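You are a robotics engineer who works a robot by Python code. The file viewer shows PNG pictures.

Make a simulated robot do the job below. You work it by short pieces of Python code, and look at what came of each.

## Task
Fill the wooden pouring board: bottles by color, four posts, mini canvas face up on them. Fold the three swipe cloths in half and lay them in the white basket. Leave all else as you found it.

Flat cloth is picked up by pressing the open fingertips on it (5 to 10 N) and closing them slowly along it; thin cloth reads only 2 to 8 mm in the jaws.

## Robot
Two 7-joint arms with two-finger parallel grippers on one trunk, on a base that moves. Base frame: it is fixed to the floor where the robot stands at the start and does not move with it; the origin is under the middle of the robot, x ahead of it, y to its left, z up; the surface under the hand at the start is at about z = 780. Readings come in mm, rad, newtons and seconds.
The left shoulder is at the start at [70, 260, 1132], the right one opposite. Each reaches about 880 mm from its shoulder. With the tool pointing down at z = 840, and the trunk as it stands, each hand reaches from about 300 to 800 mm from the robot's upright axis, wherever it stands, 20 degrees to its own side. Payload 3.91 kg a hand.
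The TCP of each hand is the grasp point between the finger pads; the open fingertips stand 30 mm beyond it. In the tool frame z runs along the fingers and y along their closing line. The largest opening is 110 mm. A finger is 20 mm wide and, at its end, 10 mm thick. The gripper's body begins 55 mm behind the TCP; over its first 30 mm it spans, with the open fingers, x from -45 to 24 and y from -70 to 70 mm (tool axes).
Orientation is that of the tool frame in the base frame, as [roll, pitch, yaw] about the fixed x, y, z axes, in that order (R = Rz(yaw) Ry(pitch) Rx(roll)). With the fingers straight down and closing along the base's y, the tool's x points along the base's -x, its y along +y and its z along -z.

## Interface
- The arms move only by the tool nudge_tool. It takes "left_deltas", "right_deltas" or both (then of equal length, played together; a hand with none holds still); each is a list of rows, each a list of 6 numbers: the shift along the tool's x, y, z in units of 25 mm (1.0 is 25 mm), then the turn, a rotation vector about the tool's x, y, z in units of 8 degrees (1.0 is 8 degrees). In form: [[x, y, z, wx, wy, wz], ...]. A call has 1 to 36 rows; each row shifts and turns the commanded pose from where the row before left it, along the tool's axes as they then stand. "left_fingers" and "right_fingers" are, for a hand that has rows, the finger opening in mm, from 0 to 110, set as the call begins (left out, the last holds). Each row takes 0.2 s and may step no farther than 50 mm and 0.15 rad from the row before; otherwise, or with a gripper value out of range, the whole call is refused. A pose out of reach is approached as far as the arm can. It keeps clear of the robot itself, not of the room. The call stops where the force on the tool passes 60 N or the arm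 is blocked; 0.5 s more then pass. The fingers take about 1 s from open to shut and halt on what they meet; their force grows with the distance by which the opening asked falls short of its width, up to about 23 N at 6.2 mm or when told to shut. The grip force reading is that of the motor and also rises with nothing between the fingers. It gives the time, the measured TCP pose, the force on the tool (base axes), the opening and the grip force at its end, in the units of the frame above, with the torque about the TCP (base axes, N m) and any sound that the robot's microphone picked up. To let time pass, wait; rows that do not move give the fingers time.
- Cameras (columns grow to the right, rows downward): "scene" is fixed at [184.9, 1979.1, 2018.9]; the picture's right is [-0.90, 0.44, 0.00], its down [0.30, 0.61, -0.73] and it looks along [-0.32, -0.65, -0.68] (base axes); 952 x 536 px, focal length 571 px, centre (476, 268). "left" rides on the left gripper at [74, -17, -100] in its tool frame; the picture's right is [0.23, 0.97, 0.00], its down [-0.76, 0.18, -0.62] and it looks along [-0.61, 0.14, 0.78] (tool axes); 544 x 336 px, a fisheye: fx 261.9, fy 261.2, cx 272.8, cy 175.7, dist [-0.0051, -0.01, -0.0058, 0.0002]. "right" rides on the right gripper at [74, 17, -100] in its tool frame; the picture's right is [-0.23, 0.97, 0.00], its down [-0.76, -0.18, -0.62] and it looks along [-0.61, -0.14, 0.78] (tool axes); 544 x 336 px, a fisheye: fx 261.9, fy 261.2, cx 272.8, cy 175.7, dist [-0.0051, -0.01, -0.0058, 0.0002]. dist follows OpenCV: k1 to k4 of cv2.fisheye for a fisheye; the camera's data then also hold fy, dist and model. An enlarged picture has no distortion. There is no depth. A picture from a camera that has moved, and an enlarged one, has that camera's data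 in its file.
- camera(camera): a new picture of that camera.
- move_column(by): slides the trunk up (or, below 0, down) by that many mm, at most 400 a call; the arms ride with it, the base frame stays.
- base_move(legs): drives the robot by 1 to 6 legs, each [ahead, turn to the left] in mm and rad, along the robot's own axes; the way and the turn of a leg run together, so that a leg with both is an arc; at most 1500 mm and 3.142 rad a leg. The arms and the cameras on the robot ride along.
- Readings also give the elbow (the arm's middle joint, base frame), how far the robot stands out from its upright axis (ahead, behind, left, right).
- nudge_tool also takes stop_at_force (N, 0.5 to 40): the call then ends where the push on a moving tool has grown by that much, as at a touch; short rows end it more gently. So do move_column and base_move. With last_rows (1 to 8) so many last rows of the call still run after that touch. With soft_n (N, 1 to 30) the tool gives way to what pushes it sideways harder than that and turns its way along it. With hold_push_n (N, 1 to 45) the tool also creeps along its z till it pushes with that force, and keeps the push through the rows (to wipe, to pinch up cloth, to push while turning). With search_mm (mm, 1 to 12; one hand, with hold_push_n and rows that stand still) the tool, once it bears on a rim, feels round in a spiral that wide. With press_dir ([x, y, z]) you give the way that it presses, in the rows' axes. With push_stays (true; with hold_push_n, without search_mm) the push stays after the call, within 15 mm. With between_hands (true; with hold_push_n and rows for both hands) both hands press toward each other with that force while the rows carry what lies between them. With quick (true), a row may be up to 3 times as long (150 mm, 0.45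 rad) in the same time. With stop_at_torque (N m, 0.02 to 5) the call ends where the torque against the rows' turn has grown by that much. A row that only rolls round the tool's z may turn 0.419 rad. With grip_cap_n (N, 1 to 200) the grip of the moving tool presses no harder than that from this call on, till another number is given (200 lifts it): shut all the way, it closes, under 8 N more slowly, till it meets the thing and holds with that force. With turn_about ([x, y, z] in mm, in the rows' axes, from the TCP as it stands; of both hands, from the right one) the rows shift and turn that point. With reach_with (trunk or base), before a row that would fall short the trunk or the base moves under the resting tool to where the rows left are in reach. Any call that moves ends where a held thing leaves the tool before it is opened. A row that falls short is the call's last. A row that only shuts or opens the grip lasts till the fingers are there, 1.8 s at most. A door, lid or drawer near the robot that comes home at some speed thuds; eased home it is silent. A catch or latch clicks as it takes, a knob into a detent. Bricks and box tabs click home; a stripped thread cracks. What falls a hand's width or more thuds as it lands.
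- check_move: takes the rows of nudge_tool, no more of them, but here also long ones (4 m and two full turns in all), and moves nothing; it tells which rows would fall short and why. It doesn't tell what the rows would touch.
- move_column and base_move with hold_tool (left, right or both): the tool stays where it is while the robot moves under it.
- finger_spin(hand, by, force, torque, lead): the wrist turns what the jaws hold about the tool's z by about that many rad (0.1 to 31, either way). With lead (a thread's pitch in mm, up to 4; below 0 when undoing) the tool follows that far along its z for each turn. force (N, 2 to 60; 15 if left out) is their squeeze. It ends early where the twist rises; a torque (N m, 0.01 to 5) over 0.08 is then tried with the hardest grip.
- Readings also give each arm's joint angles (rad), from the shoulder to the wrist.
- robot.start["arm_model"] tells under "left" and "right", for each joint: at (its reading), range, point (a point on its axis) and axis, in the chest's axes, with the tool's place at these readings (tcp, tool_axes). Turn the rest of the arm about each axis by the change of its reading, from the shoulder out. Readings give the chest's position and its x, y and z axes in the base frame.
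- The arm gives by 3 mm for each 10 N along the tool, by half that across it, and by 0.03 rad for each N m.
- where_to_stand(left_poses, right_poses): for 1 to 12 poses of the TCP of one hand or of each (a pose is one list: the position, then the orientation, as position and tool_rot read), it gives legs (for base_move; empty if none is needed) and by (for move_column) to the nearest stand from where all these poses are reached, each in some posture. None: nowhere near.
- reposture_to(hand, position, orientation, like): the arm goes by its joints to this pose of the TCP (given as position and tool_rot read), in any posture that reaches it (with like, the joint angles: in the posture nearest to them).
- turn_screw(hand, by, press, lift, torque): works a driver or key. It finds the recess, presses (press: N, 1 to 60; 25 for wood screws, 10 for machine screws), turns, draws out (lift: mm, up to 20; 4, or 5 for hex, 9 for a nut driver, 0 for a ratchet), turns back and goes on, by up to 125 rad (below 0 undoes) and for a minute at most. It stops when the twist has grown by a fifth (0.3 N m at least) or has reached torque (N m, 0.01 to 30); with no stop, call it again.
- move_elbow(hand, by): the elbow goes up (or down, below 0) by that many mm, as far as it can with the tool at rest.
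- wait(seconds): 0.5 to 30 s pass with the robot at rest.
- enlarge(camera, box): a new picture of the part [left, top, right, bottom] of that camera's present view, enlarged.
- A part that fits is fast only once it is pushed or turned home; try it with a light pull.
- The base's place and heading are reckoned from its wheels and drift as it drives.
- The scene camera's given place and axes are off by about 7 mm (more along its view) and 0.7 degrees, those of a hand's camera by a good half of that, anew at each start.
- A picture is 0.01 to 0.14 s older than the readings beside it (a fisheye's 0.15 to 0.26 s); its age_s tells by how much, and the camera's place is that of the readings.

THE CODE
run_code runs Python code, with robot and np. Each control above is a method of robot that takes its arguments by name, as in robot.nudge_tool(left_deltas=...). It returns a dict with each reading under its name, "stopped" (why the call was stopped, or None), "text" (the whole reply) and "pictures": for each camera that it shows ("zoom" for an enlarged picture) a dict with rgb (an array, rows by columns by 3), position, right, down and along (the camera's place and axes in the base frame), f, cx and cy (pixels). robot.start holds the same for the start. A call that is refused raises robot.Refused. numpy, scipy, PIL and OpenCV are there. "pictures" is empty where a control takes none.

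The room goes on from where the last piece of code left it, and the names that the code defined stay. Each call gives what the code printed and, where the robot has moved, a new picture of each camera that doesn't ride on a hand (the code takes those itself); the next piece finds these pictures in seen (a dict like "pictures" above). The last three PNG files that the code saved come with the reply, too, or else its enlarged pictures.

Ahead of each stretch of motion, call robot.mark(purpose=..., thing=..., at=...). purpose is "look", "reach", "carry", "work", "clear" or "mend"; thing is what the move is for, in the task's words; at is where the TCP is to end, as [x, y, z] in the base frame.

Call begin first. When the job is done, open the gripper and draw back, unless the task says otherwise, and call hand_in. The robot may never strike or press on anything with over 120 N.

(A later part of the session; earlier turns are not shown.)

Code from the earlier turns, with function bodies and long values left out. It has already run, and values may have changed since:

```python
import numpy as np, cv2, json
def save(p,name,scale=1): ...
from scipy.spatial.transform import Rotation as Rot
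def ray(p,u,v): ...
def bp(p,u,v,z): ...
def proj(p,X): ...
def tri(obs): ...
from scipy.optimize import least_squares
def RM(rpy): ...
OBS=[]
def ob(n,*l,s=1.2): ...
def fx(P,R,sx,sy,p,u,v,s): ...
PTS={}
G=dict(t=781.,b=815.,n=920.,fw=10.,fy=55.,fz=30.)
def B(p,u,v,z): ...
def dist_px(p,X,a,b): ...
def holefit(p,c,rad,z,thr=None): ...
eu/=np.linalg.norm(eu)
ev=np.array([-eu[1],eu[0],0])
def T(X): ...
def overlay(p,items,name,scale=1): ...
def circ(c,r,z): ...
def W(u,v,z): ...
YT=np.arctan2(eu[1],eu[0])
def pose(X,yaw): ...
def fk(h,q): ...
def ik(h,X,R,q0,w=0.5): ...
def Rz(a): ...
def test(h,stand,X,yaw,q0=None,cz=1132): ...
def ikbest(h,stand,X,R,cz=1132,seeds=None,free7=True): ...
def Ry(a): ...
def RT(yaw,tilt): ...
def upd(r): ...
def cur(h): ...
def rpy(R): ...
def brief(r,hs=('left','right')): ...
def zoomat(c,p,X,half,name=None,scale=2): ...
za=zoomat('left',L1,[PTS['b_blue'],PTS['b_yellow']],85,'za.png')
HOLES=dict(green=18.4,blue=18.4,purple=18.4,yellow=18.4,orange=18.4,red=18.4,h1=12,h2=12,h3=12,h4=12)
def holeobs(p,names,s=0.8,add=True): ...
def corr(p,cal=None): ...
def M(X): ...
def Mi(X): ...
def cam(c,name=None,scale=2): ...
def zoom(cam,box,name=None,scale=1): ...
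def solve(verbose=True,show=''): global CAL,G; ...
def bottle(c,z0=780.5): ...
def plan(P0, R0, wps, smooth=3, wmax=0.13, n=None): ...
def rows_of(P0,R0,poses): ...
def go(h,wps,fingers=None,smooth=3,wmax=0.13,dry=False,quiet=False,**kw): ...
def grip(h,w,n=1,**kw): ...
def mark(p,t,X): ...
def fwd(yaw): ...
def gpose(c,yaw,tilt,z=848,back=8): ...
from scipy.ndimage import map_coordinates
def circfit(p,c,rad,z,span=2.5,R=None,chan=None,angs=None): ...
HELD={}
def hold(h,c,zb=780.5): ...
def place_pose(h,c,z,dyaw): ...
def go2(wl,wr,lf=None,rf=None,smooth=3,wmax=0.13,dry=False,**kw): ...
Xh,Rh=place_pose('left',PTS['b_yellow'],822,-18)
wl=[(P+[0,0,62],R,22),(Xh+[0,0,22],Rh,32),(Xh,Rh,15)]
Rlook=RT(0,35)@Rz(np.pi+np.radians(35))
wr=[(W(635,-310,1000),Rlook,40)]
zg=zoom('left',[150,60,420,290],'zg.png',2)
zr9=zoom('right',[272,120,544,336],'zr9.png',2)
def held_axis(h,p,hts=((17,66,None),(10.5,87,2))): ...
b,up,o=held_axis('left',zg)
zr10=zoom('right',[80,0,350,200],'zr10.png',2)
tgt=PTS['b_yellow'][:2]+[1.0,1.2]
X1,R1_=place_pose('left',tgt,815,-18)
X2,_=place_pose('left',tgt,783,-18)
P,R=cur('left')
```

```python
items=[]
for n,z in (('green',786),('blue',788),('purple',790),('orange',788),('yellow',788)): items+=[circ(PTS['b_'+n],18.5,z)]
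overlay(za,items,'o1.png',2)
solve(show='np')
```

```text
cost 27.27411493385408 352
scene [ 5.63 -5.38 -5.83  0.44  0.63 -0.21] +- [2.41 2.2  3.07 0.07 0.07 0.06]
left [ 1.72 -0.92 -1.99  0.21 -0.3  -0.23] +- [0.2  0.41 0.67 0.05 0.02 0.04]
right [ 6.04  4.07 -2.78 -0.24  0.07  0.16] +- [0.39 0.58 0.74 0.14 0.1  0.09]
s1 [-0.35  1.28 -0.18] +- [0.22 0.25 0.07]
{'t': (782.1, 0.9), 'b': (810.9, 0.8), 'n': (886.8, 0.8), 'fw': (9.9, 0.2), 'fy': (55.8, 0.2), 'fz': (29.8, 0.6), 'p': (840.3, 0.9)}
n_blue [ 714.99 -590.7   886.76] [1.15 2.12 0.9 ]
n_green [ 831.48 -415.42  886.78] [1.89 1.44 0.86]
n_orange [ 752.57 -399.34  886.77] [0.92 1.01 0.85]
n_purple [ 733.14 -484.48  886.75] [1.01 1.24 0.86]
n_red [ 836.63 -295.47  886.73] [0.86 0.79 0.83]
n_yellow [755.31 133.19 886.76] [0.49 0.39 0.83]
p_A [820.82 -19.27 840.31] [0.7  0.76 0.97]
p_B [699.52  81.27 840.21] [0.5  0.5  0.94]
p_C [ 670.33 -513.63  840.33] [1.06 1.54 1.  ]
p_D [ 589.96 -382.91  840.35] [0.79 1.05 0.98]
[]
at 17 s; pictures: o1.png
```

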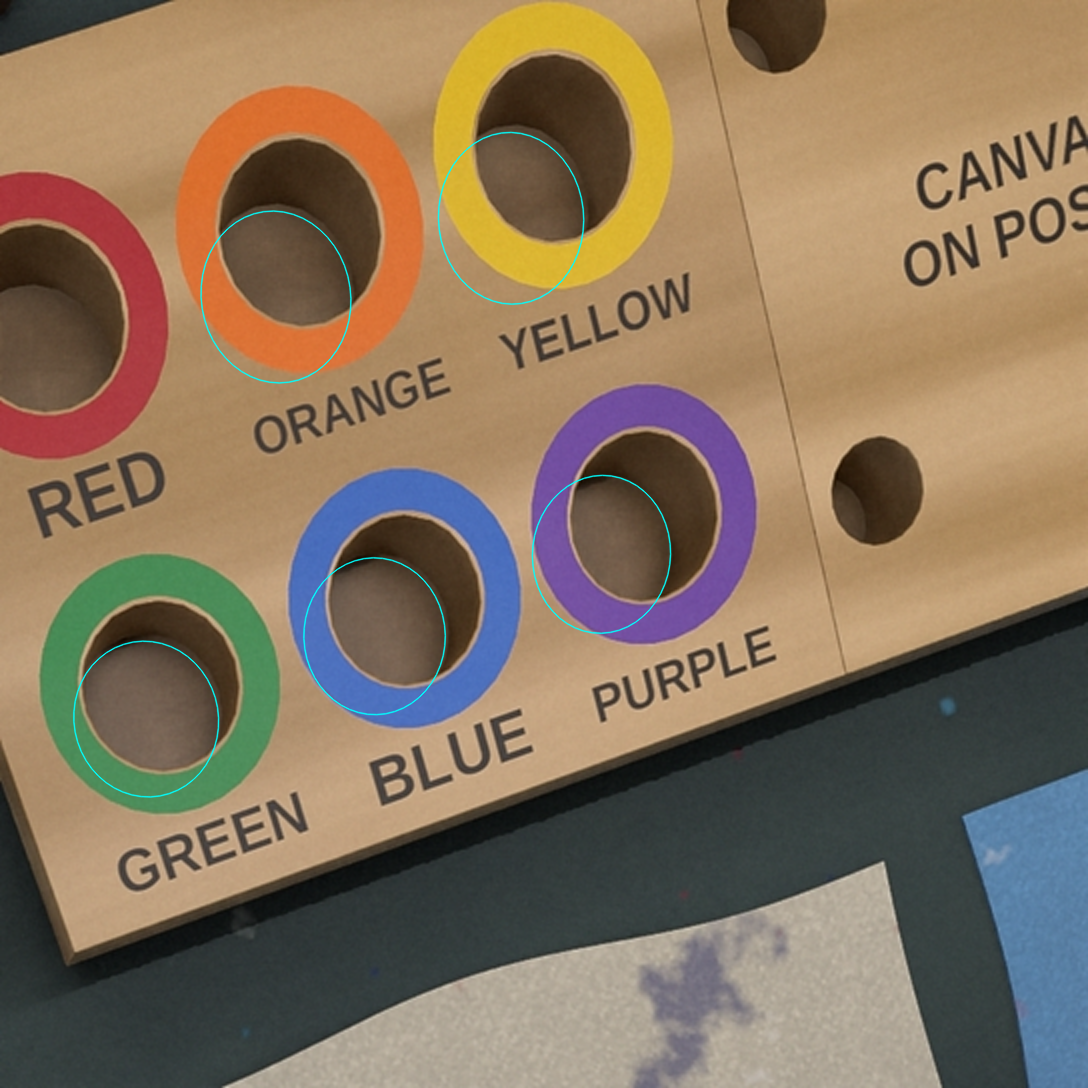

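```python
def boxpts(x,y,z,step=8):
    g=[np.linspace(a,b,max(2,int(np.ceil((b-a)/step))+1)) for a,b in (x,y,z)]
    X=np.array(np.meshgrid(*g,indexing='ij')).reshape(3,-1).T
    m=np.zeros(len(X),bool)
    for k,(a,b) in enumerate((x,y,z)): m|=np.isclose(X[:,k],a)|np.isclose(X[:,k],b)
    return X[m]
def hand_parts(h,w):
    s=-1 if h=='left' else 1;d={}
    f=np.r_[boxpts((-10,10),(w/2,w/2+10),(8,30),5),boxpts((-10,10),(w/2,w/2+15),(-35,8),5),boxpts((-13,13),(w/2,w/2+17),(-55,-35),5)]
    d['finger']=np.r_[f,f*[1,-1,1]]
    d['body']=np.r_[boxpts((-45,24),(-70,70),(-85,-55),4),boxpts((-50,30),(-70,70),(-115,-85))]
    a=np.linspace(0,2*np.pi,24);d['wrist']=np.array([[52*np.cos(t),52*np.sin(t),z] for t in a for z in np.arange(-240,-114,15)])
    A=np.array([[-s*.23,.97,0],[-.76,-s*.18,-.62],[-.61,-s*.14,.78]])
    d['cam']=boxpts((-16,16),(-16,16),(-30,2))@A+[74,s*17,-100]
    return d
ENV={}
def env_bottle(n,c,z0): t=T(np.r_[c[:2],0]);ENV[n]=[('c',t[0],t[1],17,z0,z0+70),('c',t[0],t[1],11,z0,z0+87),('c',t[0],t[1],4,z0,z0+106)]
def env_post(n,c,z0): t=T(np.r_[c[:2],0]);ENV[n]=[('c',t[0],t[1],11,z0,z0+60)]
for n in ('red','green','orange','purple','blue'): env_bottle(n,PTS['n_'+n],781)
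env_bottle('yellow',PTS['b_yellow'],790)
for n in 'ABCD': env_post(n,PTS['p_'+n],781)
ENV.update(table=[('b',280,880,-680,345,740,781)],backwall=[('b',879,1000,-900,2000,0,2500)],sidewall=[('b',-900,1000,-900,-684,0,2500)],shelf=[('b',672,900,-680,240,1355,1700)],
 board=[('b',603,790,-328,36,781,811)],canvas=[('b',573,703,116,246,781,827)],
 basket=[('b',326,630,-503,-497,781,826),('b',326,630,-669,-661,781,826),('b',326,332,-669,-497,781,826),('b',624,630,-669,-497,781,826)])
TM=np.array([eu,ev,[0,0,1]])
def sdist(X,s):
    if s[0]=='c':
        a=np.hypot(X[:,0]-s[1],X[:,1]-s[2])-s[3];b=np.maximum(s[4]-X[:,2],X[:,2]-s[5]);q=np.c_[a,b]
    else: q=np.c_[np.maximum(s[1]-X[:,0],X[:,0]-s[2]),np.maximum(s[3]-X[:,1],X[:,1]-s[4]),np.maximum(s[5]-X[:,2],X[:,2]-s[6])]
    return (np.linalg.norm(np.maximum(q,0),axis=1)+np.minimum(q.max(1),0)).min()
def clear(h,poses,w,held=None,skip=(),lim=22):
    parts=hand_parts(h,w);out={}
    if held:
        rad,ht=held;R0=HELD[h]['R'];parts['held']=np.concatenate([circ([0,0],rad,z)[::3] for z in np.linspace(0,ht,8)])@R0+HELD[h]['off']
    pp=[poses[0]]
    for a,b in zip(poses[:-1],poses[1:]): pp+=[((a[0]+b[0])/2,a[1]),b]
    for i,(P,R) in enumerate(pp):
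        for k,X in parts.items():
            Y=(X@R.T+Mi(P))@TM.T
            for n,ss in ENV.items():
                if n in skip: continue
                d=min(sdist(Y,s) for s in ss)
                if d<lim and d<out.get((k,n),(1e9,))[0]: out[(k,n)]=(round(float(d),1),i//2)
    print(' clear',h,out)
P,R=cur('left')
Xp=W(640,270,975);Rp=RT(-20,20)
wl=[(P-85*R[:,2],R,22),(P-120*R[:,2]+[0,0,10],R,35),(Xp,Rp,42)]
Xg,Rg=gpose(PTS['n_orange'],-5,30)
wr=[(Xg-90*Rg[:,2],Rg,35),(Xg,Rg,18)]
pl,pr=go2(wl,wr,wmax=0.145,dry=True);clear('left',pl,50);clear('right',pr,62)
```

```text
25 every row is in reach
 clear left {('finger', 'yellow'): (6.5, 0), ('finger', 'board'): (19.0, 0)}
 clear right {('finger', 'orange'): (13.9, 22)}
at 17 s; pictures: scene
```

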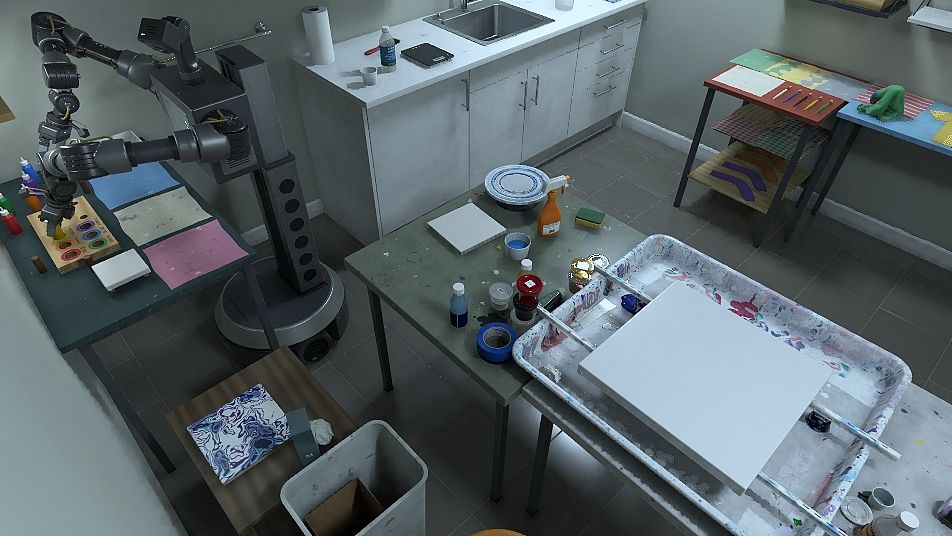

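```python
mark('clear','yellow bottle',Xp)
grip('left',50)
mark('reach','orange bottle',Xg)
go2(wl,wr,rf=62,wmax=0.145)
R2=cam('right','R2.png')
```

```text
t=17.8 stopped=None
 left T=[ 730.82 -124.1   856.9 ] F=[0.3, -0.7, -0.4] w=50.0 g=0.1 q=[1.724, -0.112, -1.986, 1.428, -0.838, -0.197, -0.679] elbow=[ 585.9   169.96 1178.  ]
 left_mean force: [0.38, -0.59, 0.18]
 right_mean force: [0.09, -0.27, -0.19]
 left joints allow a turn about the tool's z of: [2.618, -4.189]
t=23.3 stopped=None
 left T=[641.44 269.92 976.2 ] F=[0.8, -0.4, -0.4] w=50.0 g=0.0 q=[2.114, 0.857, -1.976, 2.194, -1.182, 0.007, -0.607] elbow=[ 451.75  508.55 1261.  ]
 right T=[ 745.   -399.58  847.7 ] F=[0.1, -0.4, 0.1] w=61.9 g=0.1 q=[1.794, 0.881, -2.115, 1.82, -0.883, -0.384, -0.627] elbow=[ 475.14 -554.57 1174.  ]
 left joints allow a turn about the tool's z of: [2.269, -3.491]
 right joints allow a turn about the tool's z of: [3.665, -2.443]
 err left [ 1.44 -0.08  1.2 ] [ 0.21  0.16 -0.38]
 err right [-0.26  0.14 -0.3 ] [-0.12  0.19  0.09]
at 23 s; pictures: scene, R2.png
```

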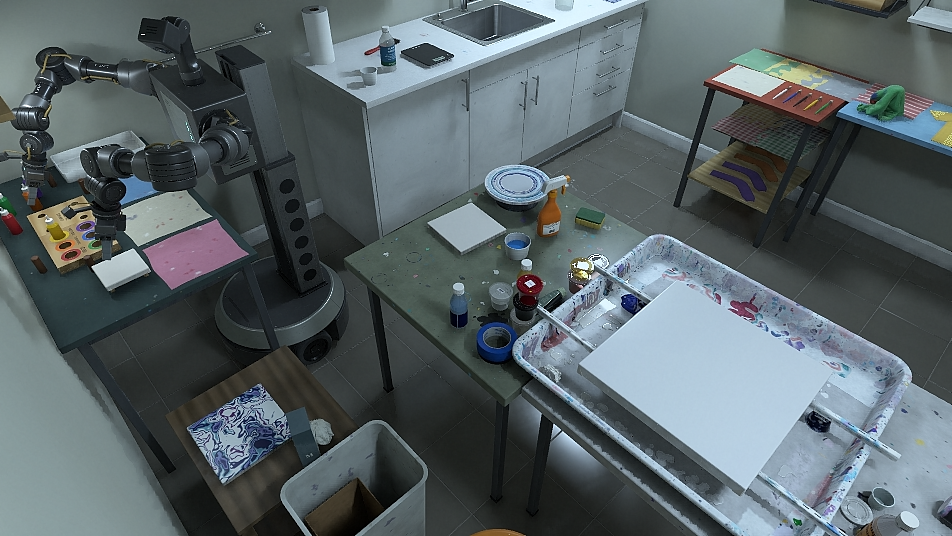

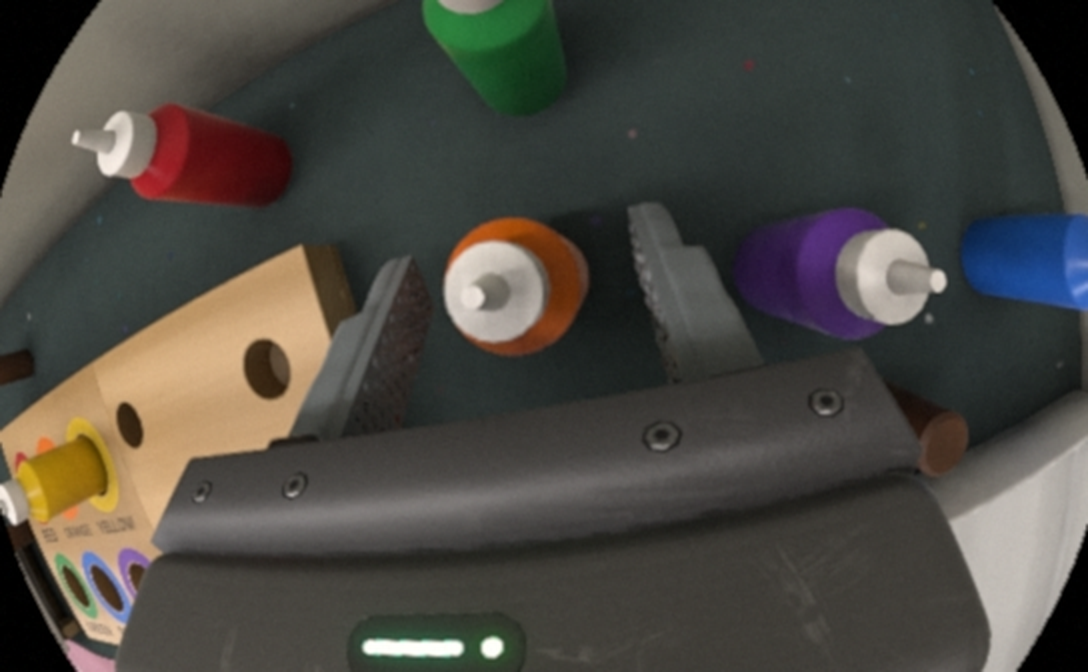

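```python
def measure_bottle(h,c,name=None,z0=781):
    z=zoom(h,[200,85,335,220] if h=='left' else [195,80,330,215])
    x,e=circfit(z,c,17,z0+66,span=4);x,e=circfit(z,x,17,z0+66,span=1.5);x2,e2=circfit(z,x,10.5,z0+87,span=1.5,chan=2)
    P,R=cur(h);print('body',x[:2]-c[:2],round(x[2],2),e,'cap',x2[:2]-c[:2],round(x2[2],2),e2,'tool',R.T@(M([x2[0],x2[1],848])-P))
    if name: overlay(z,bottle(x2,z0),name,1)
    return x2[:2] if e2<0.3 else x[:2]
c=measure_bottle('right',PTS['n_orange'])
grip('right',0,grip_cap_n=12)
c=measure_bottle('right',c,'o1.png');hold('right',c,781);ENV.pop('orange')
def carry_plan(h,hole,dyaw,ztop,vias=(),zh=823):
    P,R=cur(h);Xh,Rh=place_pose(h,hole,zh,dyaw);up=np.array([0,0,1.])
    lift=ztop-781
    return [(P+up*lift,R,30)]+list(vias)+[(Xh+up*(ztop-zh),Rh,42),(Xh,Rh,25)],Xh,Rh
w,Xh,Rh=carry_plan('right',PTS['b_orange'],20,915)
ps=go('right',w,dry=True);clear('right',ps,34,held=(17,105))
Xe,Re=place_pose('right',PTS['b_orange'],790,20);clear('right',[(Xh,Rh),(Xe,Re)],48)
```

```text
body [-0.07  0.1 ] 17.05 0.06 cap [-0.07  0.16] 10.57 0.08 tool [ 7.29 -0.03  3.83]
t=25.0 stopped=None
 right T=[ 745.33 -399.88  848.3 ] F=[0.3, 0.4, 0.1] w=33.5 g=10.1 q=[1.794, 0.883, -2.114, 1.819, -0.883, -0.382, -0.628] elbow=[ 474.87 -555.54 1174.  ]
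 left_mean force: [0.6, -0.52, -0.33]
 right_mean force: [0.14, -0.23, 0.13]
 right joints allow a turn about the tool's z of: [3.665, -2.443]
body [-0.17 -1.22] 17.04 0.07 cap [-0.18 -1.11] 10.55 0.07 tool [6.36 0.76 3.99]
19 every row is in reach
 clear right {('held', 'table'): (9.4, 0), ('held', 'yellow'): (19.0, 12), ('finger', 'yellow'): (18.0, 18), ('held', 'board'): (12.0, 18)}
 clear right {('finger', 'yellow'): (4.9, 1), ('finger', 'board'): (15.3, 1), ('body', 'yellow'): (15.8, 1)}
at 25 s; pictures: scene, o1.png
```

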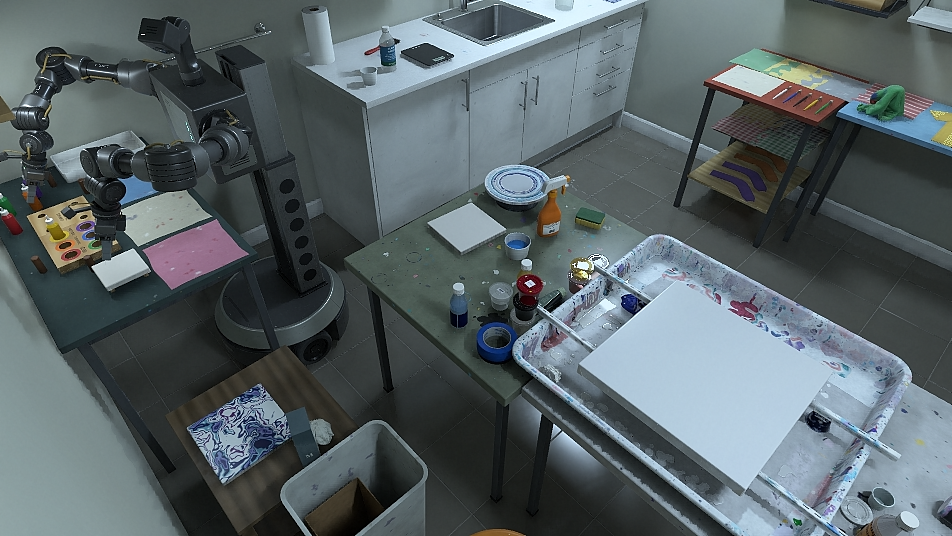

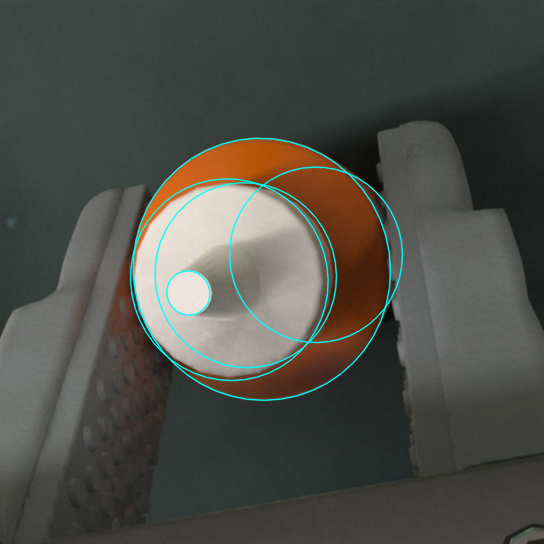

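```python
for dy in (5,15,25,35,45):
    Xe,Re=place_pose('right',PTS['b_orange'],789,dy);print(dy,end='');clear('right',[(Xe,Re)],46)
```

```text
5 clear right {('finger', 'yellow'): (7.7, 0), ('finger', 'board'): (14.3, 0)}
15 clear right {('finger', 'yellow'): (6.9, 0), ('finger', 'board'): (14.3, 0), ('body', 'yellow'): (17.6, 0)}
25 clear right {('finger', 'yellow'): (4.3, 0), ('finger', 'board'): (14.3, 0), ('body', 'yellow'): (12.4, 0)}
35 clear right {('finger', 'yellow'): (2.1, 0), ('finger', 'board'): (14.3, 0), ('body', 'yellow'): (7.4, 0)}
45 clear right {('finger', 'yellow'): (2.4, 0), ('finger', 'board'): (14.3, 0), ('body', 'yellow'): (3.0, 0)}
at 25 s; pictures: none, as the robot has not moved
```

```python
def align(h,hole,names,name='o1.png',hts=((17,66,None),(10.5,87,2)),rad=17):
    z=zoom(h,[110,30,430,290]);q=corr(z);ds=[]
    for n in names:
        c=PTS['b_'+n];uv=proj(q,circ(c,HOLES[n]+3,G['b']))
        if uv.min()<0 or uv.max()>543: continue
        x,e=holefit(z,c,HOLES[n],G['b']);x,e=holefit(z,x,HOLES[n],G['b']);ok=e<0.3 and abs(x[2]-HOLES[n])<0.45
        print('  hole',n,x[:2]-c[:2],round(x[2],2),round(e,2),ok)
        if ok: ds.append(x[:2]-c[:2])
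    b,up,o=held_axis(h,z,hts);d=np.mean(ds,0) if ds else np.zeros(2)
    c=PTS['b_'+hole]+[*d,0];print('board shift',d,'bottom-hole',b-c,'up',up)
    overlay(z,[circ(c,HOLES[hole],G['b']),circ(b,rad,b[2])]+([circ(c,28,G['b'])] if rad==17 else []),name,2)
    return c[:2],o,z
DY=5
w,Xh,Rh=carry_plan('right',PTS['b_orange'],DY,915)
ps=go('right',w,dry=True);clear('right',ps,34,held=(17,105))
mark('carry','orange bottle',Xh);go('right',w)
tgt,o,za2=align('right','orange',['red','green','blue','purple','h1','h3'])
```

```text
19 every row is in reach
 clear right {('held', 'table'): (9.5, 0), ('held', 'yellow'): (19.0, 12), ('finger', 'yellow'): (18.7, 18), ('held', 'board'): (12.0, 18)}
t=29.2 stopped=None
 right T=[728.85 -67.46 889.9 ] F=[-0.4, -0.1, -1.0] w=33.5 g=10.8 q=[1.831, 0.077, -1.983, 1.735, -1.183, -0.326, 0.082] elbow=[ 585.76 -280.06 1219.  ]
 right joints allow a turn about the tool's z of: [2.967, -3.316]
 err [ 1.57  0.17 -0.4 ] [ 0.09 -0.09 -0.27]
  hole red [ 1.34 -0.43] 18.68 0.88 False
  hole green [-0.84  0.71] 18.99 2.68 False
  hole blue [-4.65  0.97] 18.05 1.73 False
  hole purple [-2.12  0.1 ] 19.05 2.05 False
  hole h1 [-1.22  2.2 ] 12.78 1.52 False
  hole h3 [0.52 2.41] 11.86 0.1 True
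  circle 66 [ 0.22 -0.06] 16.83 0.19
  circle 87 [0.07 0.05] 10.55 0.09
board shift [0.52 2.41] bottom-hole [ 1.07 -1.76 11.81] up [-0. -0.  1.]
at 29 s; pictures: scene, o1.png
```

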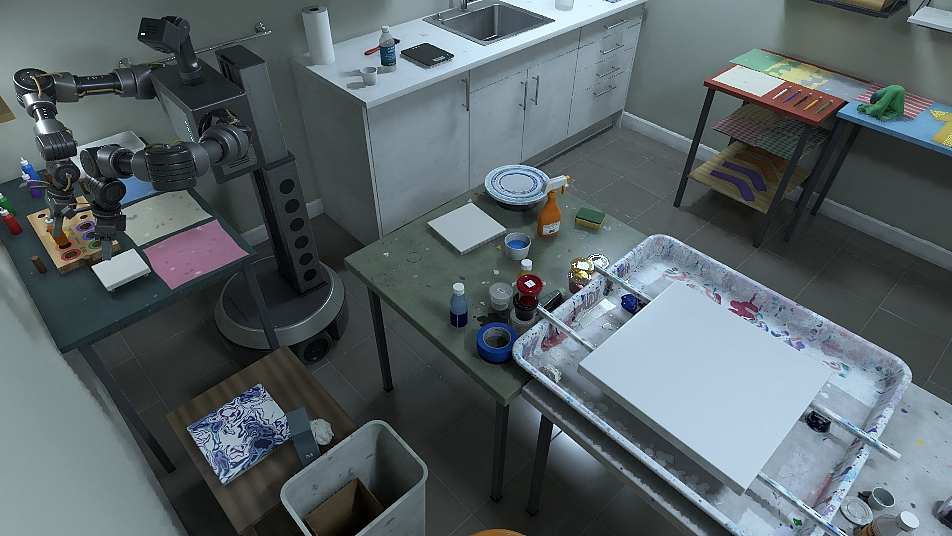

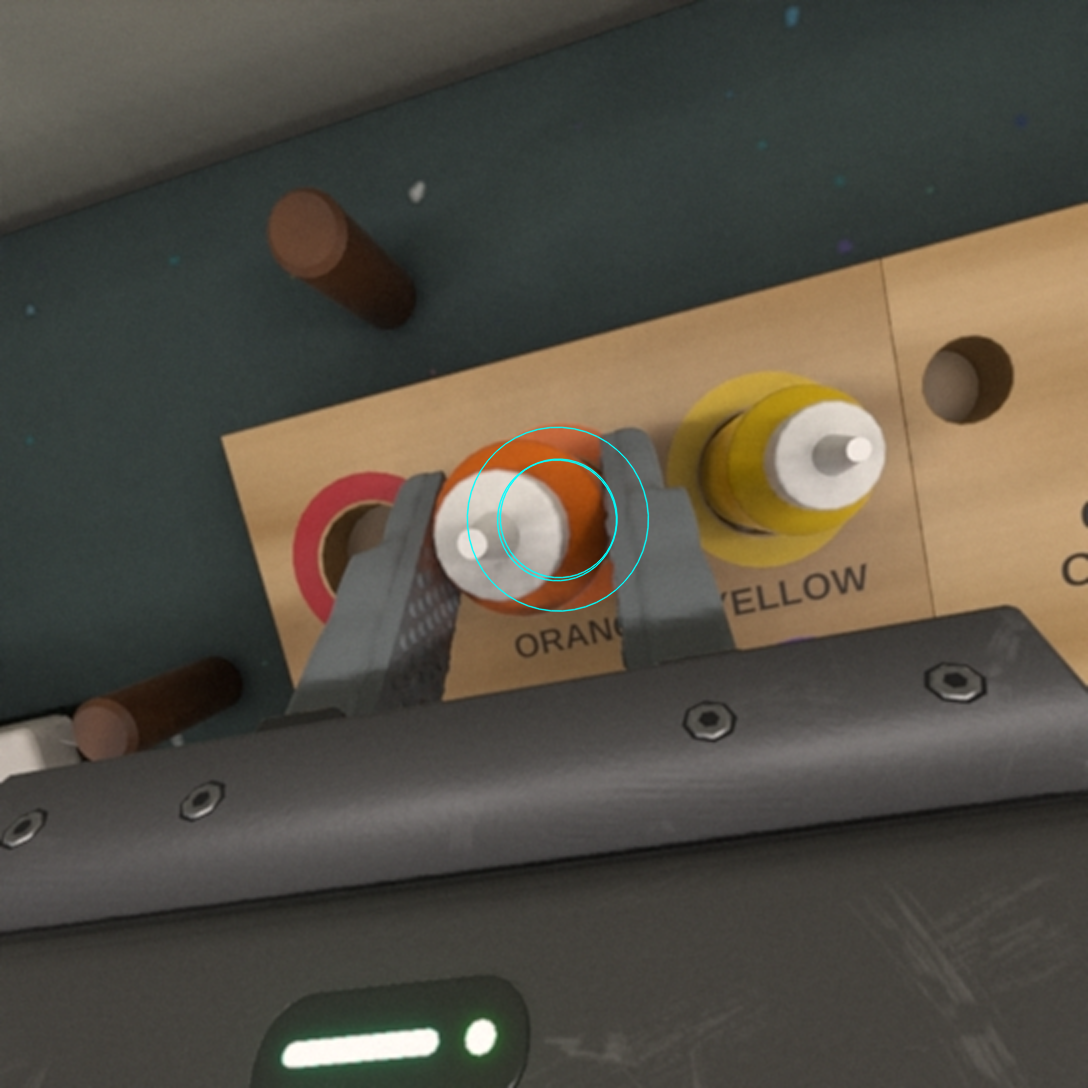

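```python
print(B(za2,110.3,218.3,G['b'])-PTS['b_cFL'], B(za2,153,115.5,G['p'])-PTS['p_A'])
a0=YT
print('red ring',[ (x-[*PTS['b_red'][:2],0],e) for x,e in [circfit(za2,PTS['b_red'],28,G['b'],span=4,angs=np.radians(np.linspace(-10,120,40))+YT)]])
print('yellow ring',[ (x-[*PTS['b_yellow'][:2],0],e) for x,e in [circfit(za2,PTS['b_yellow'],28,G['b'],span=4,angs=np.radians(np.r_[np.linspace(-20,70,30),np.linspace(130,200,30)])+YT)]])
zs=zoom('scene',[15,190,135,280],'zs.png')
holeobs(zs,['green','red','blue','h2','h1'],add=False)
```

```text
[ 1.54 -0.17  0.02] [ 0.8  -1.33 -0.01]
red ring [(array([ 1.72,  0.46, 27.86]), 0.08)]
yellow ring [(array([ 1.18,  1.52, 28.07]), 0.11)]
green [0.34 0.12] 18.23 0.26
red [0.08 0.01] 18.4 0.13
blue [0.37 0.05] 18.22 0.25
h2 [ 0.54 -1.47] 12.12 1.44
h1 [ 0.09 -0.23] 11.94 0.13
at 29 s; pictures: zs.png
```

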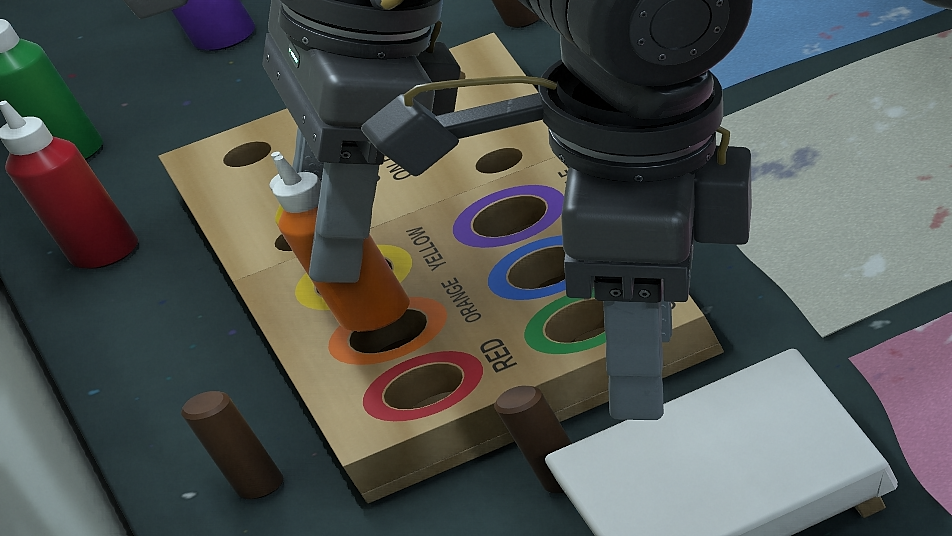

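```python
def insert(h,tgt,dyaw,what,zend=786,f=4):
    X1,R1_=place_pose(h,tgt,816,dyaw);X2,_=place_pose(h,tgt,zend,dyaw)
    mark('carry',what,X2+[0,0,790-zend])
    r=go(h,[(X1,R1_,5),(X2,R1_,5)],smooth=1,stop_at_force=f)
    P,R=cur(h);b=P+R@HELD[h]['off'];print('bottom',b);return b
def ringobs(p,n,angs,s=1.):
    x,e=circfit(p,PTS['b_'+n],28,G['b'],span=4,angs=np.radians(angs)+YT);uv=proj(corr(p),[x[0],x[1],G['b']])[0];OBS.append(('b_'+n,p,uv[0],uv[1],s))
b=insert('right',PTS['b_orange'][:2]+[1.45,1.0],DY,'orange bottle')
ringobs(za2,'red',np.linspace(-10,120,40),1.5);ringobs(za2,'yellow',np.r_[np.linspace(-20,70,30),np.linspace(130,200,30)],1.5);holeobs(za2,['h3'],s=1.5);ob('b_cFL',(za2,110.3,218.3),s=1.5);ob('p_A',(za2,153,115.5),s=1.5)
R3=cam('right','R3.png')
```

```text
t=31.5 stopped=stopped in row 8 (right hand): the force on the tool changed by as much as was asked; the commanded pose now lies on the row's line, as far along as the tool got
 right T=[728.8  -67.24 858.2 ] F=[0.3, -0.3, -0.1] w=33.5 g=10.5 q=[1.78, 0.066, -2.026, 1.712, -1.136, -0.375, 0.061] elbow=[ 589.97 -276.03 1198.  ]
 right joints allow a turn about the tool's z of: [2.967, -3.316]
 stopped in row 8 (right hand): the force on the tool changed by as much as was asked; the commanded pose now lies on the row's line, as far along as the tool got
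 err [-0.14 -0.19  4.9 ] [-0.01 -0.12  0.19]
bottom [728.17 129.39 790.92]
h3 [0.52 2.41] 11.86 0.1
at 31 s; pictures: scene, R3.png
```

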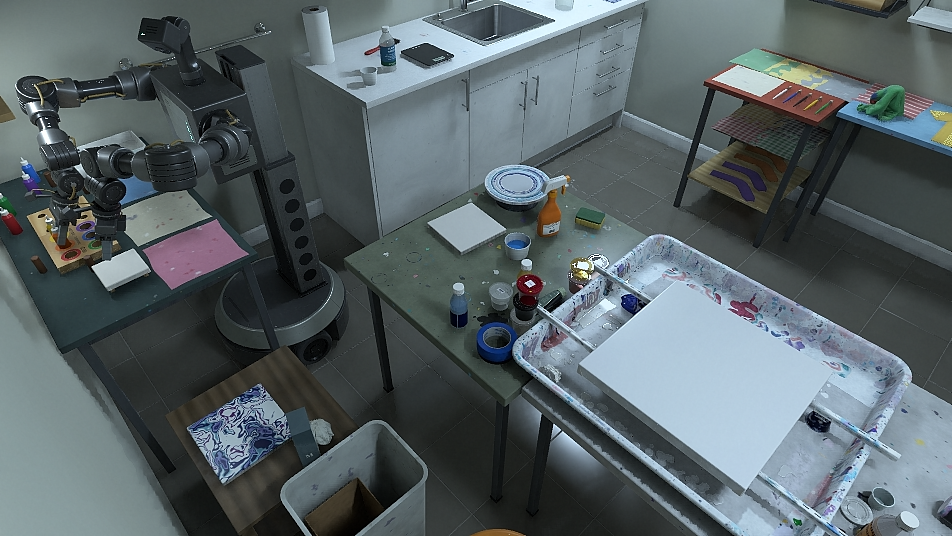

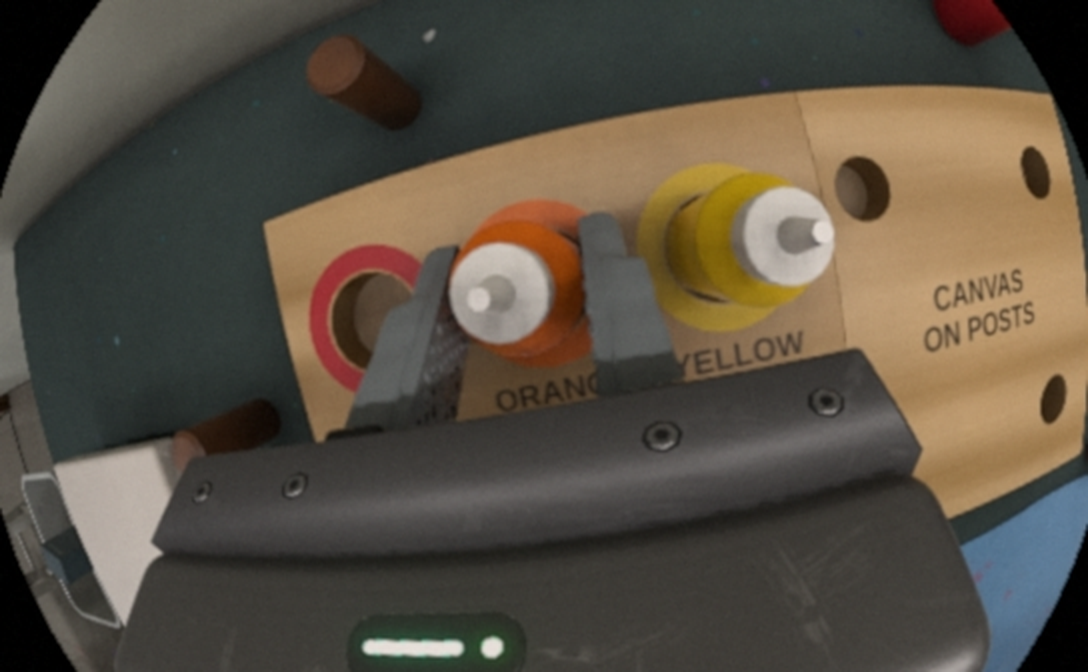

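```python
env_bottle('orange',PTS['b_orange'],790)
solve(show='n')
def next_plan(h,c,yaw,tilt,z=848,back=8,out=95,pre=85,rise=12):
    P,R=cur(h);Xg,Rg=gpose(c,yaw,tilt,z,back)
    A=P-out*R[:,2]+[0,0,0];Bp=Xg-pre*Rg[:,2]
    mid=(A+Bp)/2;mid[2]=max(A[2],Bp[2])+rise
    Rm=R@Rot.from_rotvec(0.5*Rot.from_matrix(R.T@Rg).as_rotvec()).as_matrix()
    return [(A,R,25),(mid,Rm,42),(Bp,Rg,42),(Xg,Rg,18)],Xg
w,Xg=next_plan('right',PTS['n_red'],0,34)
ps=go('right',w,dry=True);clear('right',ps,48)
```

```text
cost 33.7442206136508 362
scene [ 6.75 -5.53 -6.07  0.45  0.61 -0.24] +- [2.28 2.19 2.98 0.07 0.07 0.06]
left [ 1.7  -0.93 -1.79  0.24 -0.3  -0.27] +- [0.2  0.41 0.64 0.05 0.02 0.04]
right [ 6.    4.16 -2.91 -0.27  0.11  0.15] +- [0.39 0.58 0.71 0.13 0.1  0.08]
s1 [-0.42  1.24 -0.15] +- [0.21 0.24 0.06]
{'t': (782.1, 0.8), 'b': (810.7, 0.7), 'n': (886.6, 0.8), 'fw': (9.9, 0.2), 'fy': (55.8, 0.2), 'fz': (29.7, 0.6), 'p': (839.8, 0.8)}
n_blue [ 715.58 -590.9   886.6 ] [1.06 2.11 0.87]
n_green [ 832.22 -415.64  886.62] [1.83 1.43 0.83]
n_orange [ 753.06 -399.52  886.61] [0.84 1.   0.82]
n_purple [ 733.67 -484.77  886.59] [0.92 1.22 0.83]
n_red [ 837.11 -295.42  886.59] [0.79 0.78 0.79]
n_yellow [755.33 133.29 886.62] [0.48 0.39 0.79]
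[(('b_h3', 'right'), np.float64(2.2))]
17 every row is in reach
 clear right {('finger', 'yellow'): (7.3, 0), ('finger', 'orange'): (5.8, 1), ('finger', 'red'): (6.9, 13)}
at 31 s; pictures: scene
```

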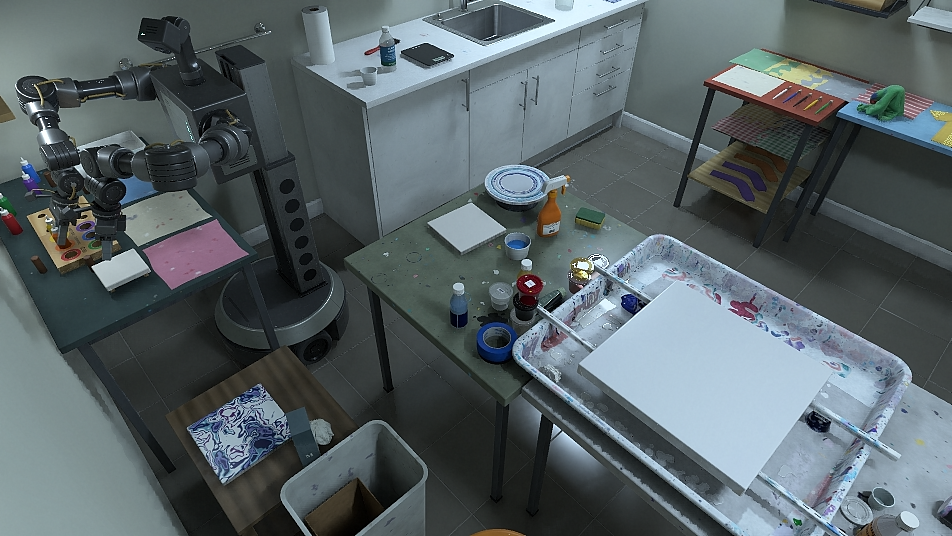

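```python
mark('clear','orange bottle',w[0][0]);grip('right',48)
w,Xg=next_plan('right',PTS['n_red'],0,34)
mark('reach','red bottle',Xg);go('right',w)
c=measure_bottle('right',PTS['n_red'])
assert np.linalg.norm(c-PTS['n_red'][:2])<4
grip('right',0,grip_cap_n=12)
c=measure_bottle('right',c,'o1.png');hold('right',c,781);ENV.pop('red')
DY=0
w,Xh,Rh=carry_plan('right',PTS['b_red'],DY,915)
w[0]=(w[0][0]-25*eu,w[0][1],30)
ps=go('right',w,dry=True);clear('right',ps,34,held=(17,105))
Xe,Re=place_pose('right',PTS['b_red'],789,DY);clear('right',[(Xh,Rh),(Xe,Re)],48)
```

```text
t=32.0 stopped=None
 right T=[728.95 -67.07 858.  ] F=[0.1, -0.1, -0.2] w=47.5 g=0.0 q=[1.78, 0.065, -2.026, 1.712, -1.136, -0.375, 0.061] elbow=[ 589.97 -276.03 1198.  ]
 left_mean force: [0.29, -0.66, -0.34]
 right_mean force: [0.08, -0.32, 0.14]
 right joints allow a turn about the tool's z of: [2.967, -3.316]
t=35.8 stopped=None
 right T=[ 828.5  -297.13  847.7 ] F=[0.1, 0.0, -0.2] w=47.5 g=0.1 q=[1.74, 0.571, -2.11, 1.562, -0.794, -0.344, -0.613] elbow=[ 547.12 -462.34 1173.  ]
 right joints allow a turn about the tool's z of: [4.014, -2.618]
 err [-0.98 -0.84 -0.3 ] [ 0.05  0.45 -0.23]
body [ 1.05 -1.01] 16.83 0.08 cap [ 1.01 -1.14] 10.45 0.1 tool [8.22 0.49 5.09]
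t=37.0 stopped=None
 right T=[ 828.15 -296.52  847.7 ] F=[-0.6, -0.6, -0.1] w=33.5 g=10.9 q=[1.738, 0.569, -2.112, 1.567, -0.794, -0.356, -0.611] elbow=[ 547.39 -461.37 1173.  ]
 left_mean force: [0.47, -0.28, -0.21]
 right_mean force: [-0.32, -0.34, 0.06]
 right joints allow a turn about the tool's z of: [4.014, -2.618]
body [-0.61  0.02] 17.09 0.14 cap [-0.61  0.03] 10.66 0.12 tool [7.98 0.93 5.02]
18 every row is in reach
 clear right {('held', 'table'): (9.5, 0), ('held', 'yellow'): (21.6, 9), ('held', 'orange'): (18.7, 11), ('finger', 'orange'): (18.8, 17), ('held', 'board'): (12.0, 17)}
 clear right {('finger', 'orange'): (6.9, 1), ('finger', 'board'): (14.1, 1)}
at 37 s; pictures: scene, o1.png
```

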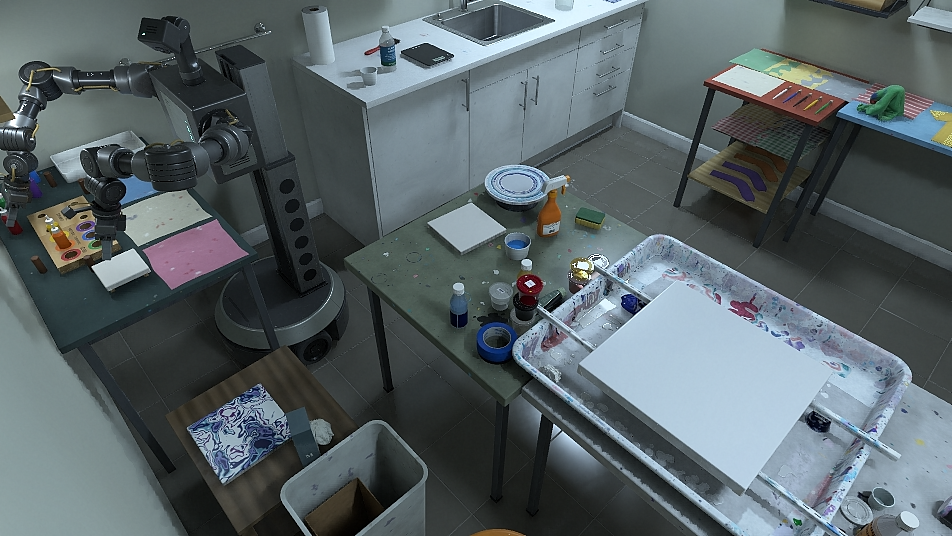

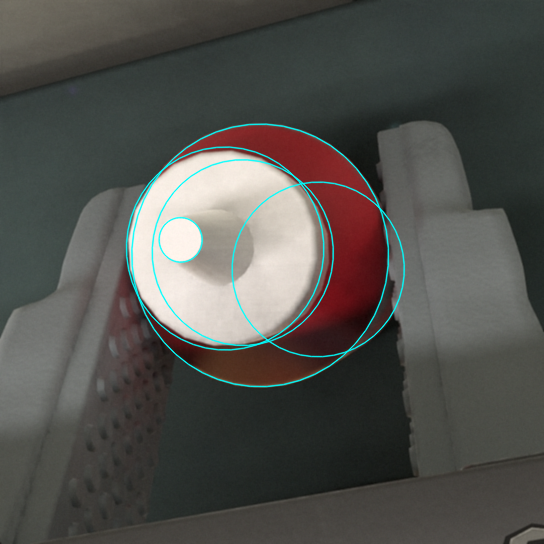

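```python
HUE=dict(red=352,orange=22,yellow=50,green=135,blue=218,purple=268)
def hsv(c):
    return cv2.cvtColor(np.float32(c).reshape(1,1,3)/255,cv2.COLOR_RGB2HSV)[0,0]
def iswood(c): h,s,v=hsv(c);return 20<h<45 and .22<s<.6 and v>.3
def boardfit(z,c0,names=None):
    q=corr(z);im=cv2.GaussianBlur(np.asarray(z['rgb']).astype(np.float32),(0,0),0.8);H,Wd=im.shape[:2];D=[]
    for n in names or HOLES:
        rad=28 if n in HUE else 12;c=PTS['b_'+n];rs=np.linspace(rad-4.5,rad+4.5,61)
        for a in np.linspace(0,2*np.pi,72 if n in HUE else 40,endpoint=False):
            X=np.c_[c[0]+rs*np.cos(a),c[1]+rs*np.sin(a),np.full(61,G['b'])];uv=proj(q,X)
            if uv.min()<1 or uv[:,0].max()>Wd-2 or uv[:,1].max()>H-2 or (X[0]-q['position'])@q['along']<0: continue
            v=np.array([map_coordinates(im[...,k],[uv[:,1],uv[:,0]],order=1) for k in range(3)]).T
            g=np.linalg.norm(np.gradient(v,axis=0),axis=1);i=int(np.argmax(g))
            if i<9 or i>51: continue
            ci,co=v[i-9],v[i+9]
            if not iswood(co): continue
            h,s,vv=hsv(ci)
            if n in HUE:
                if abs((h-HUE[n]+180)%360-180)>16 or s<.35 or (n in('orange','yellow') and s<.58): continue
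            elif vv>.8*hsv(co)[2] or not 10<h<50 or s<.15: continue
            w=g[i-4:i+5]**2;ii=(w*np.arange(i-4,i+5)).sum()/w.sum();rr=np.interp(ii,np.arange(61),rs)
            D.append((c[0],c[1],rad,np.cos(a),np.sin(a),rr-rad,list(HOLES).index(n)))
    D=np.array(D);Xp=D[:,:2]+D[:,2:3]*D[:,3:5]-c0[:2];N=D[:,3:5]
    def f(x):
        d=x[:2]+x[2]/100*Xp+x[3]/100*np.c_[-Xp[:,1],Xp[:,0]];return np.r_[((d*N).sum(1)-D[:,5])/.2,x[2]/1.,x[3]/.5]
    s=least_squares(f,np.zeros(4),loss='cauchy');inl=abs(s.fun[:-2])<2
    print('  boardfit',s.x,'inliers',{n:int((inl&(D[:,6]==k)).sum()) for k,n in enumerate(HOLES) if (D[:,6]==k).any()},'of',len(D))
    return s.x[:2]
def align(h,hole,name='o1.png',hts=((17,66,None),(10.5,87,2)),rad=17,box=None):
    z=zoom(h,box or [120,30,420,270]);d=boardfit(z,PTS['b_'+hole])
    b,up,o=held_axis(h,z,hts);c=PTS['b_'+hole]+[*d,0];print('bottom-hole',b-c,'up',up)
    overlay(z,[circ(c,HOLES[hole],G['b']),circ(b,rad,b[2])]+([circ(c,28,G['b'])] if rad==17 else []),name,2)
    return c[:2],o,z
print(boardfit(za2,PTS['b_orange']))
mark('carry','red bottle',Xh);go('right',w)
tgt,o,za3=align('right','red')
```

```text
boardfit [ 0.85  0.92 -0.85 -0.31] inliers {'yellow': 20, 'orange': 13, 'red': 32, 'h3': 40} of 128
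[0.85 0.92]
t=41.1 stopped=None
 right T=[724.22  -5.73 890.9 ] F=[-0.1, -0.1, -0.8] w=33.5 g=10.4 q=[1.841, -0.105, -2.005, 1.641, -1.199, -0.346, 0.183] elbow=[ 579.56 -211.99 1220.  ]
 right joints allow a turn about the tool's z of: [2.793, -3.142]
 err [-0.1  -0.23  1.2 ] [ 0.  0. -0.]
  boardfit [ 0.34  1.12  1.25 -0.24] inliers {'purple': 0, 'yellow': 34, 'orange': 35, 'red': 12} of 92
  circle 66 [0.02 0.07] 16.91 0.22
  circle 87 [-0.02 -0.01] 10.64 0.08
bottom-hole [-0.38 -1.36 13.55] up [-0. -0.  1.]
at 41 s; pictures: scene, o1.png
```

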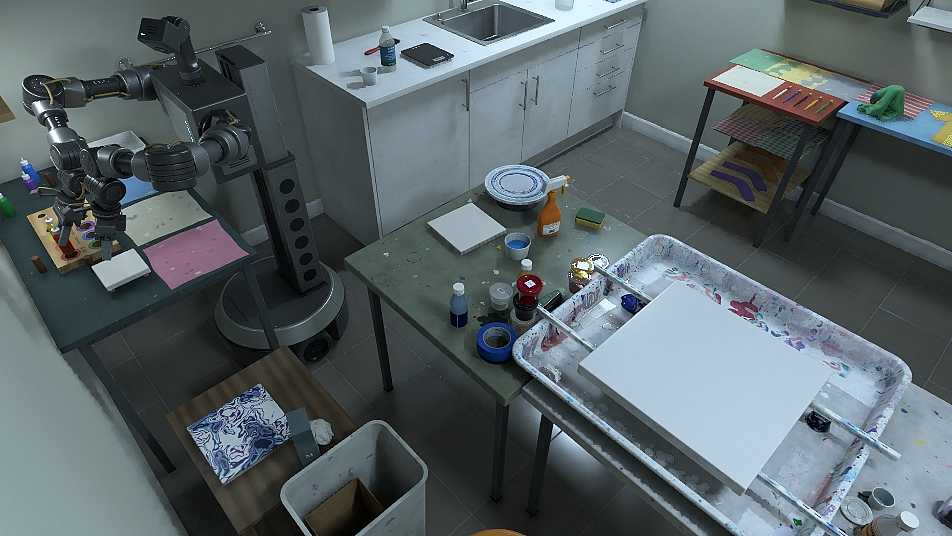

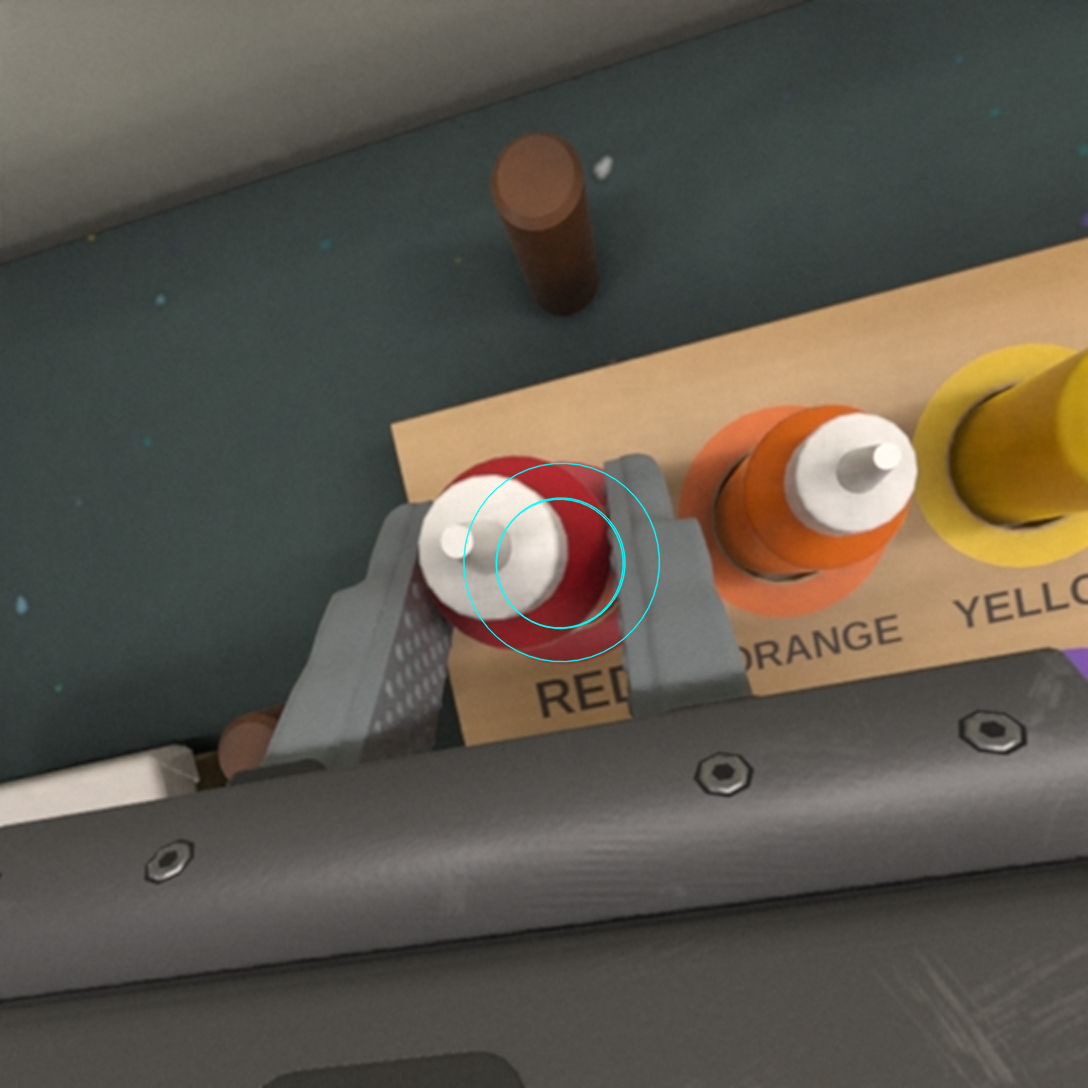

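```python
b=insert('right',tgt,DY,'red bottle')
assert b[2]<793
env_bottle('red',PTS['b_red'],790)
w,Xg=next_plan('right',PTS['n_green'],-5,34)
ps=go('right',w,dry=True);clear('right',ps,48)
```

```text
t=43.3 stopped=stopped in row 8 (right hand): the force on the tool changed by as much as was asked; the commanded pose now lies on the row's line, as far along as the tool got
 right T=[725.38  -3.77 857.6 ] F=[0.4, -0.4, 0.3] w=33.5 g=10.5 q=[1.785, -0.126, -2.059, 1.606, -1.15, -0.389, 0.175] elbow=[ 582.64 -204.54 1198.  ]
 right joints allow a turn about the tool's z of: [2.967, -2.793]
 stopped in row 8 (right hand): the force on the tool changed by as much as was asked; the commanded pose now lies on the row's line, as far along as the tool got
 err [0.44 0.75 4.9 ] [ 0.03 -0.11 -0.11]
bottom [709.97 189.99 790.92]
21 every row is in reach
 clear right {('finger', 'orange'): (9.2, 0), ('finger', 'red'): (4.3, 0), ('finger', 'yellow'): (21.3, 8), ('finger', 'green'): (6.9, 20), ('body', 'purple'): (4.2, 18)}
at 43 s; pictures: scene
```

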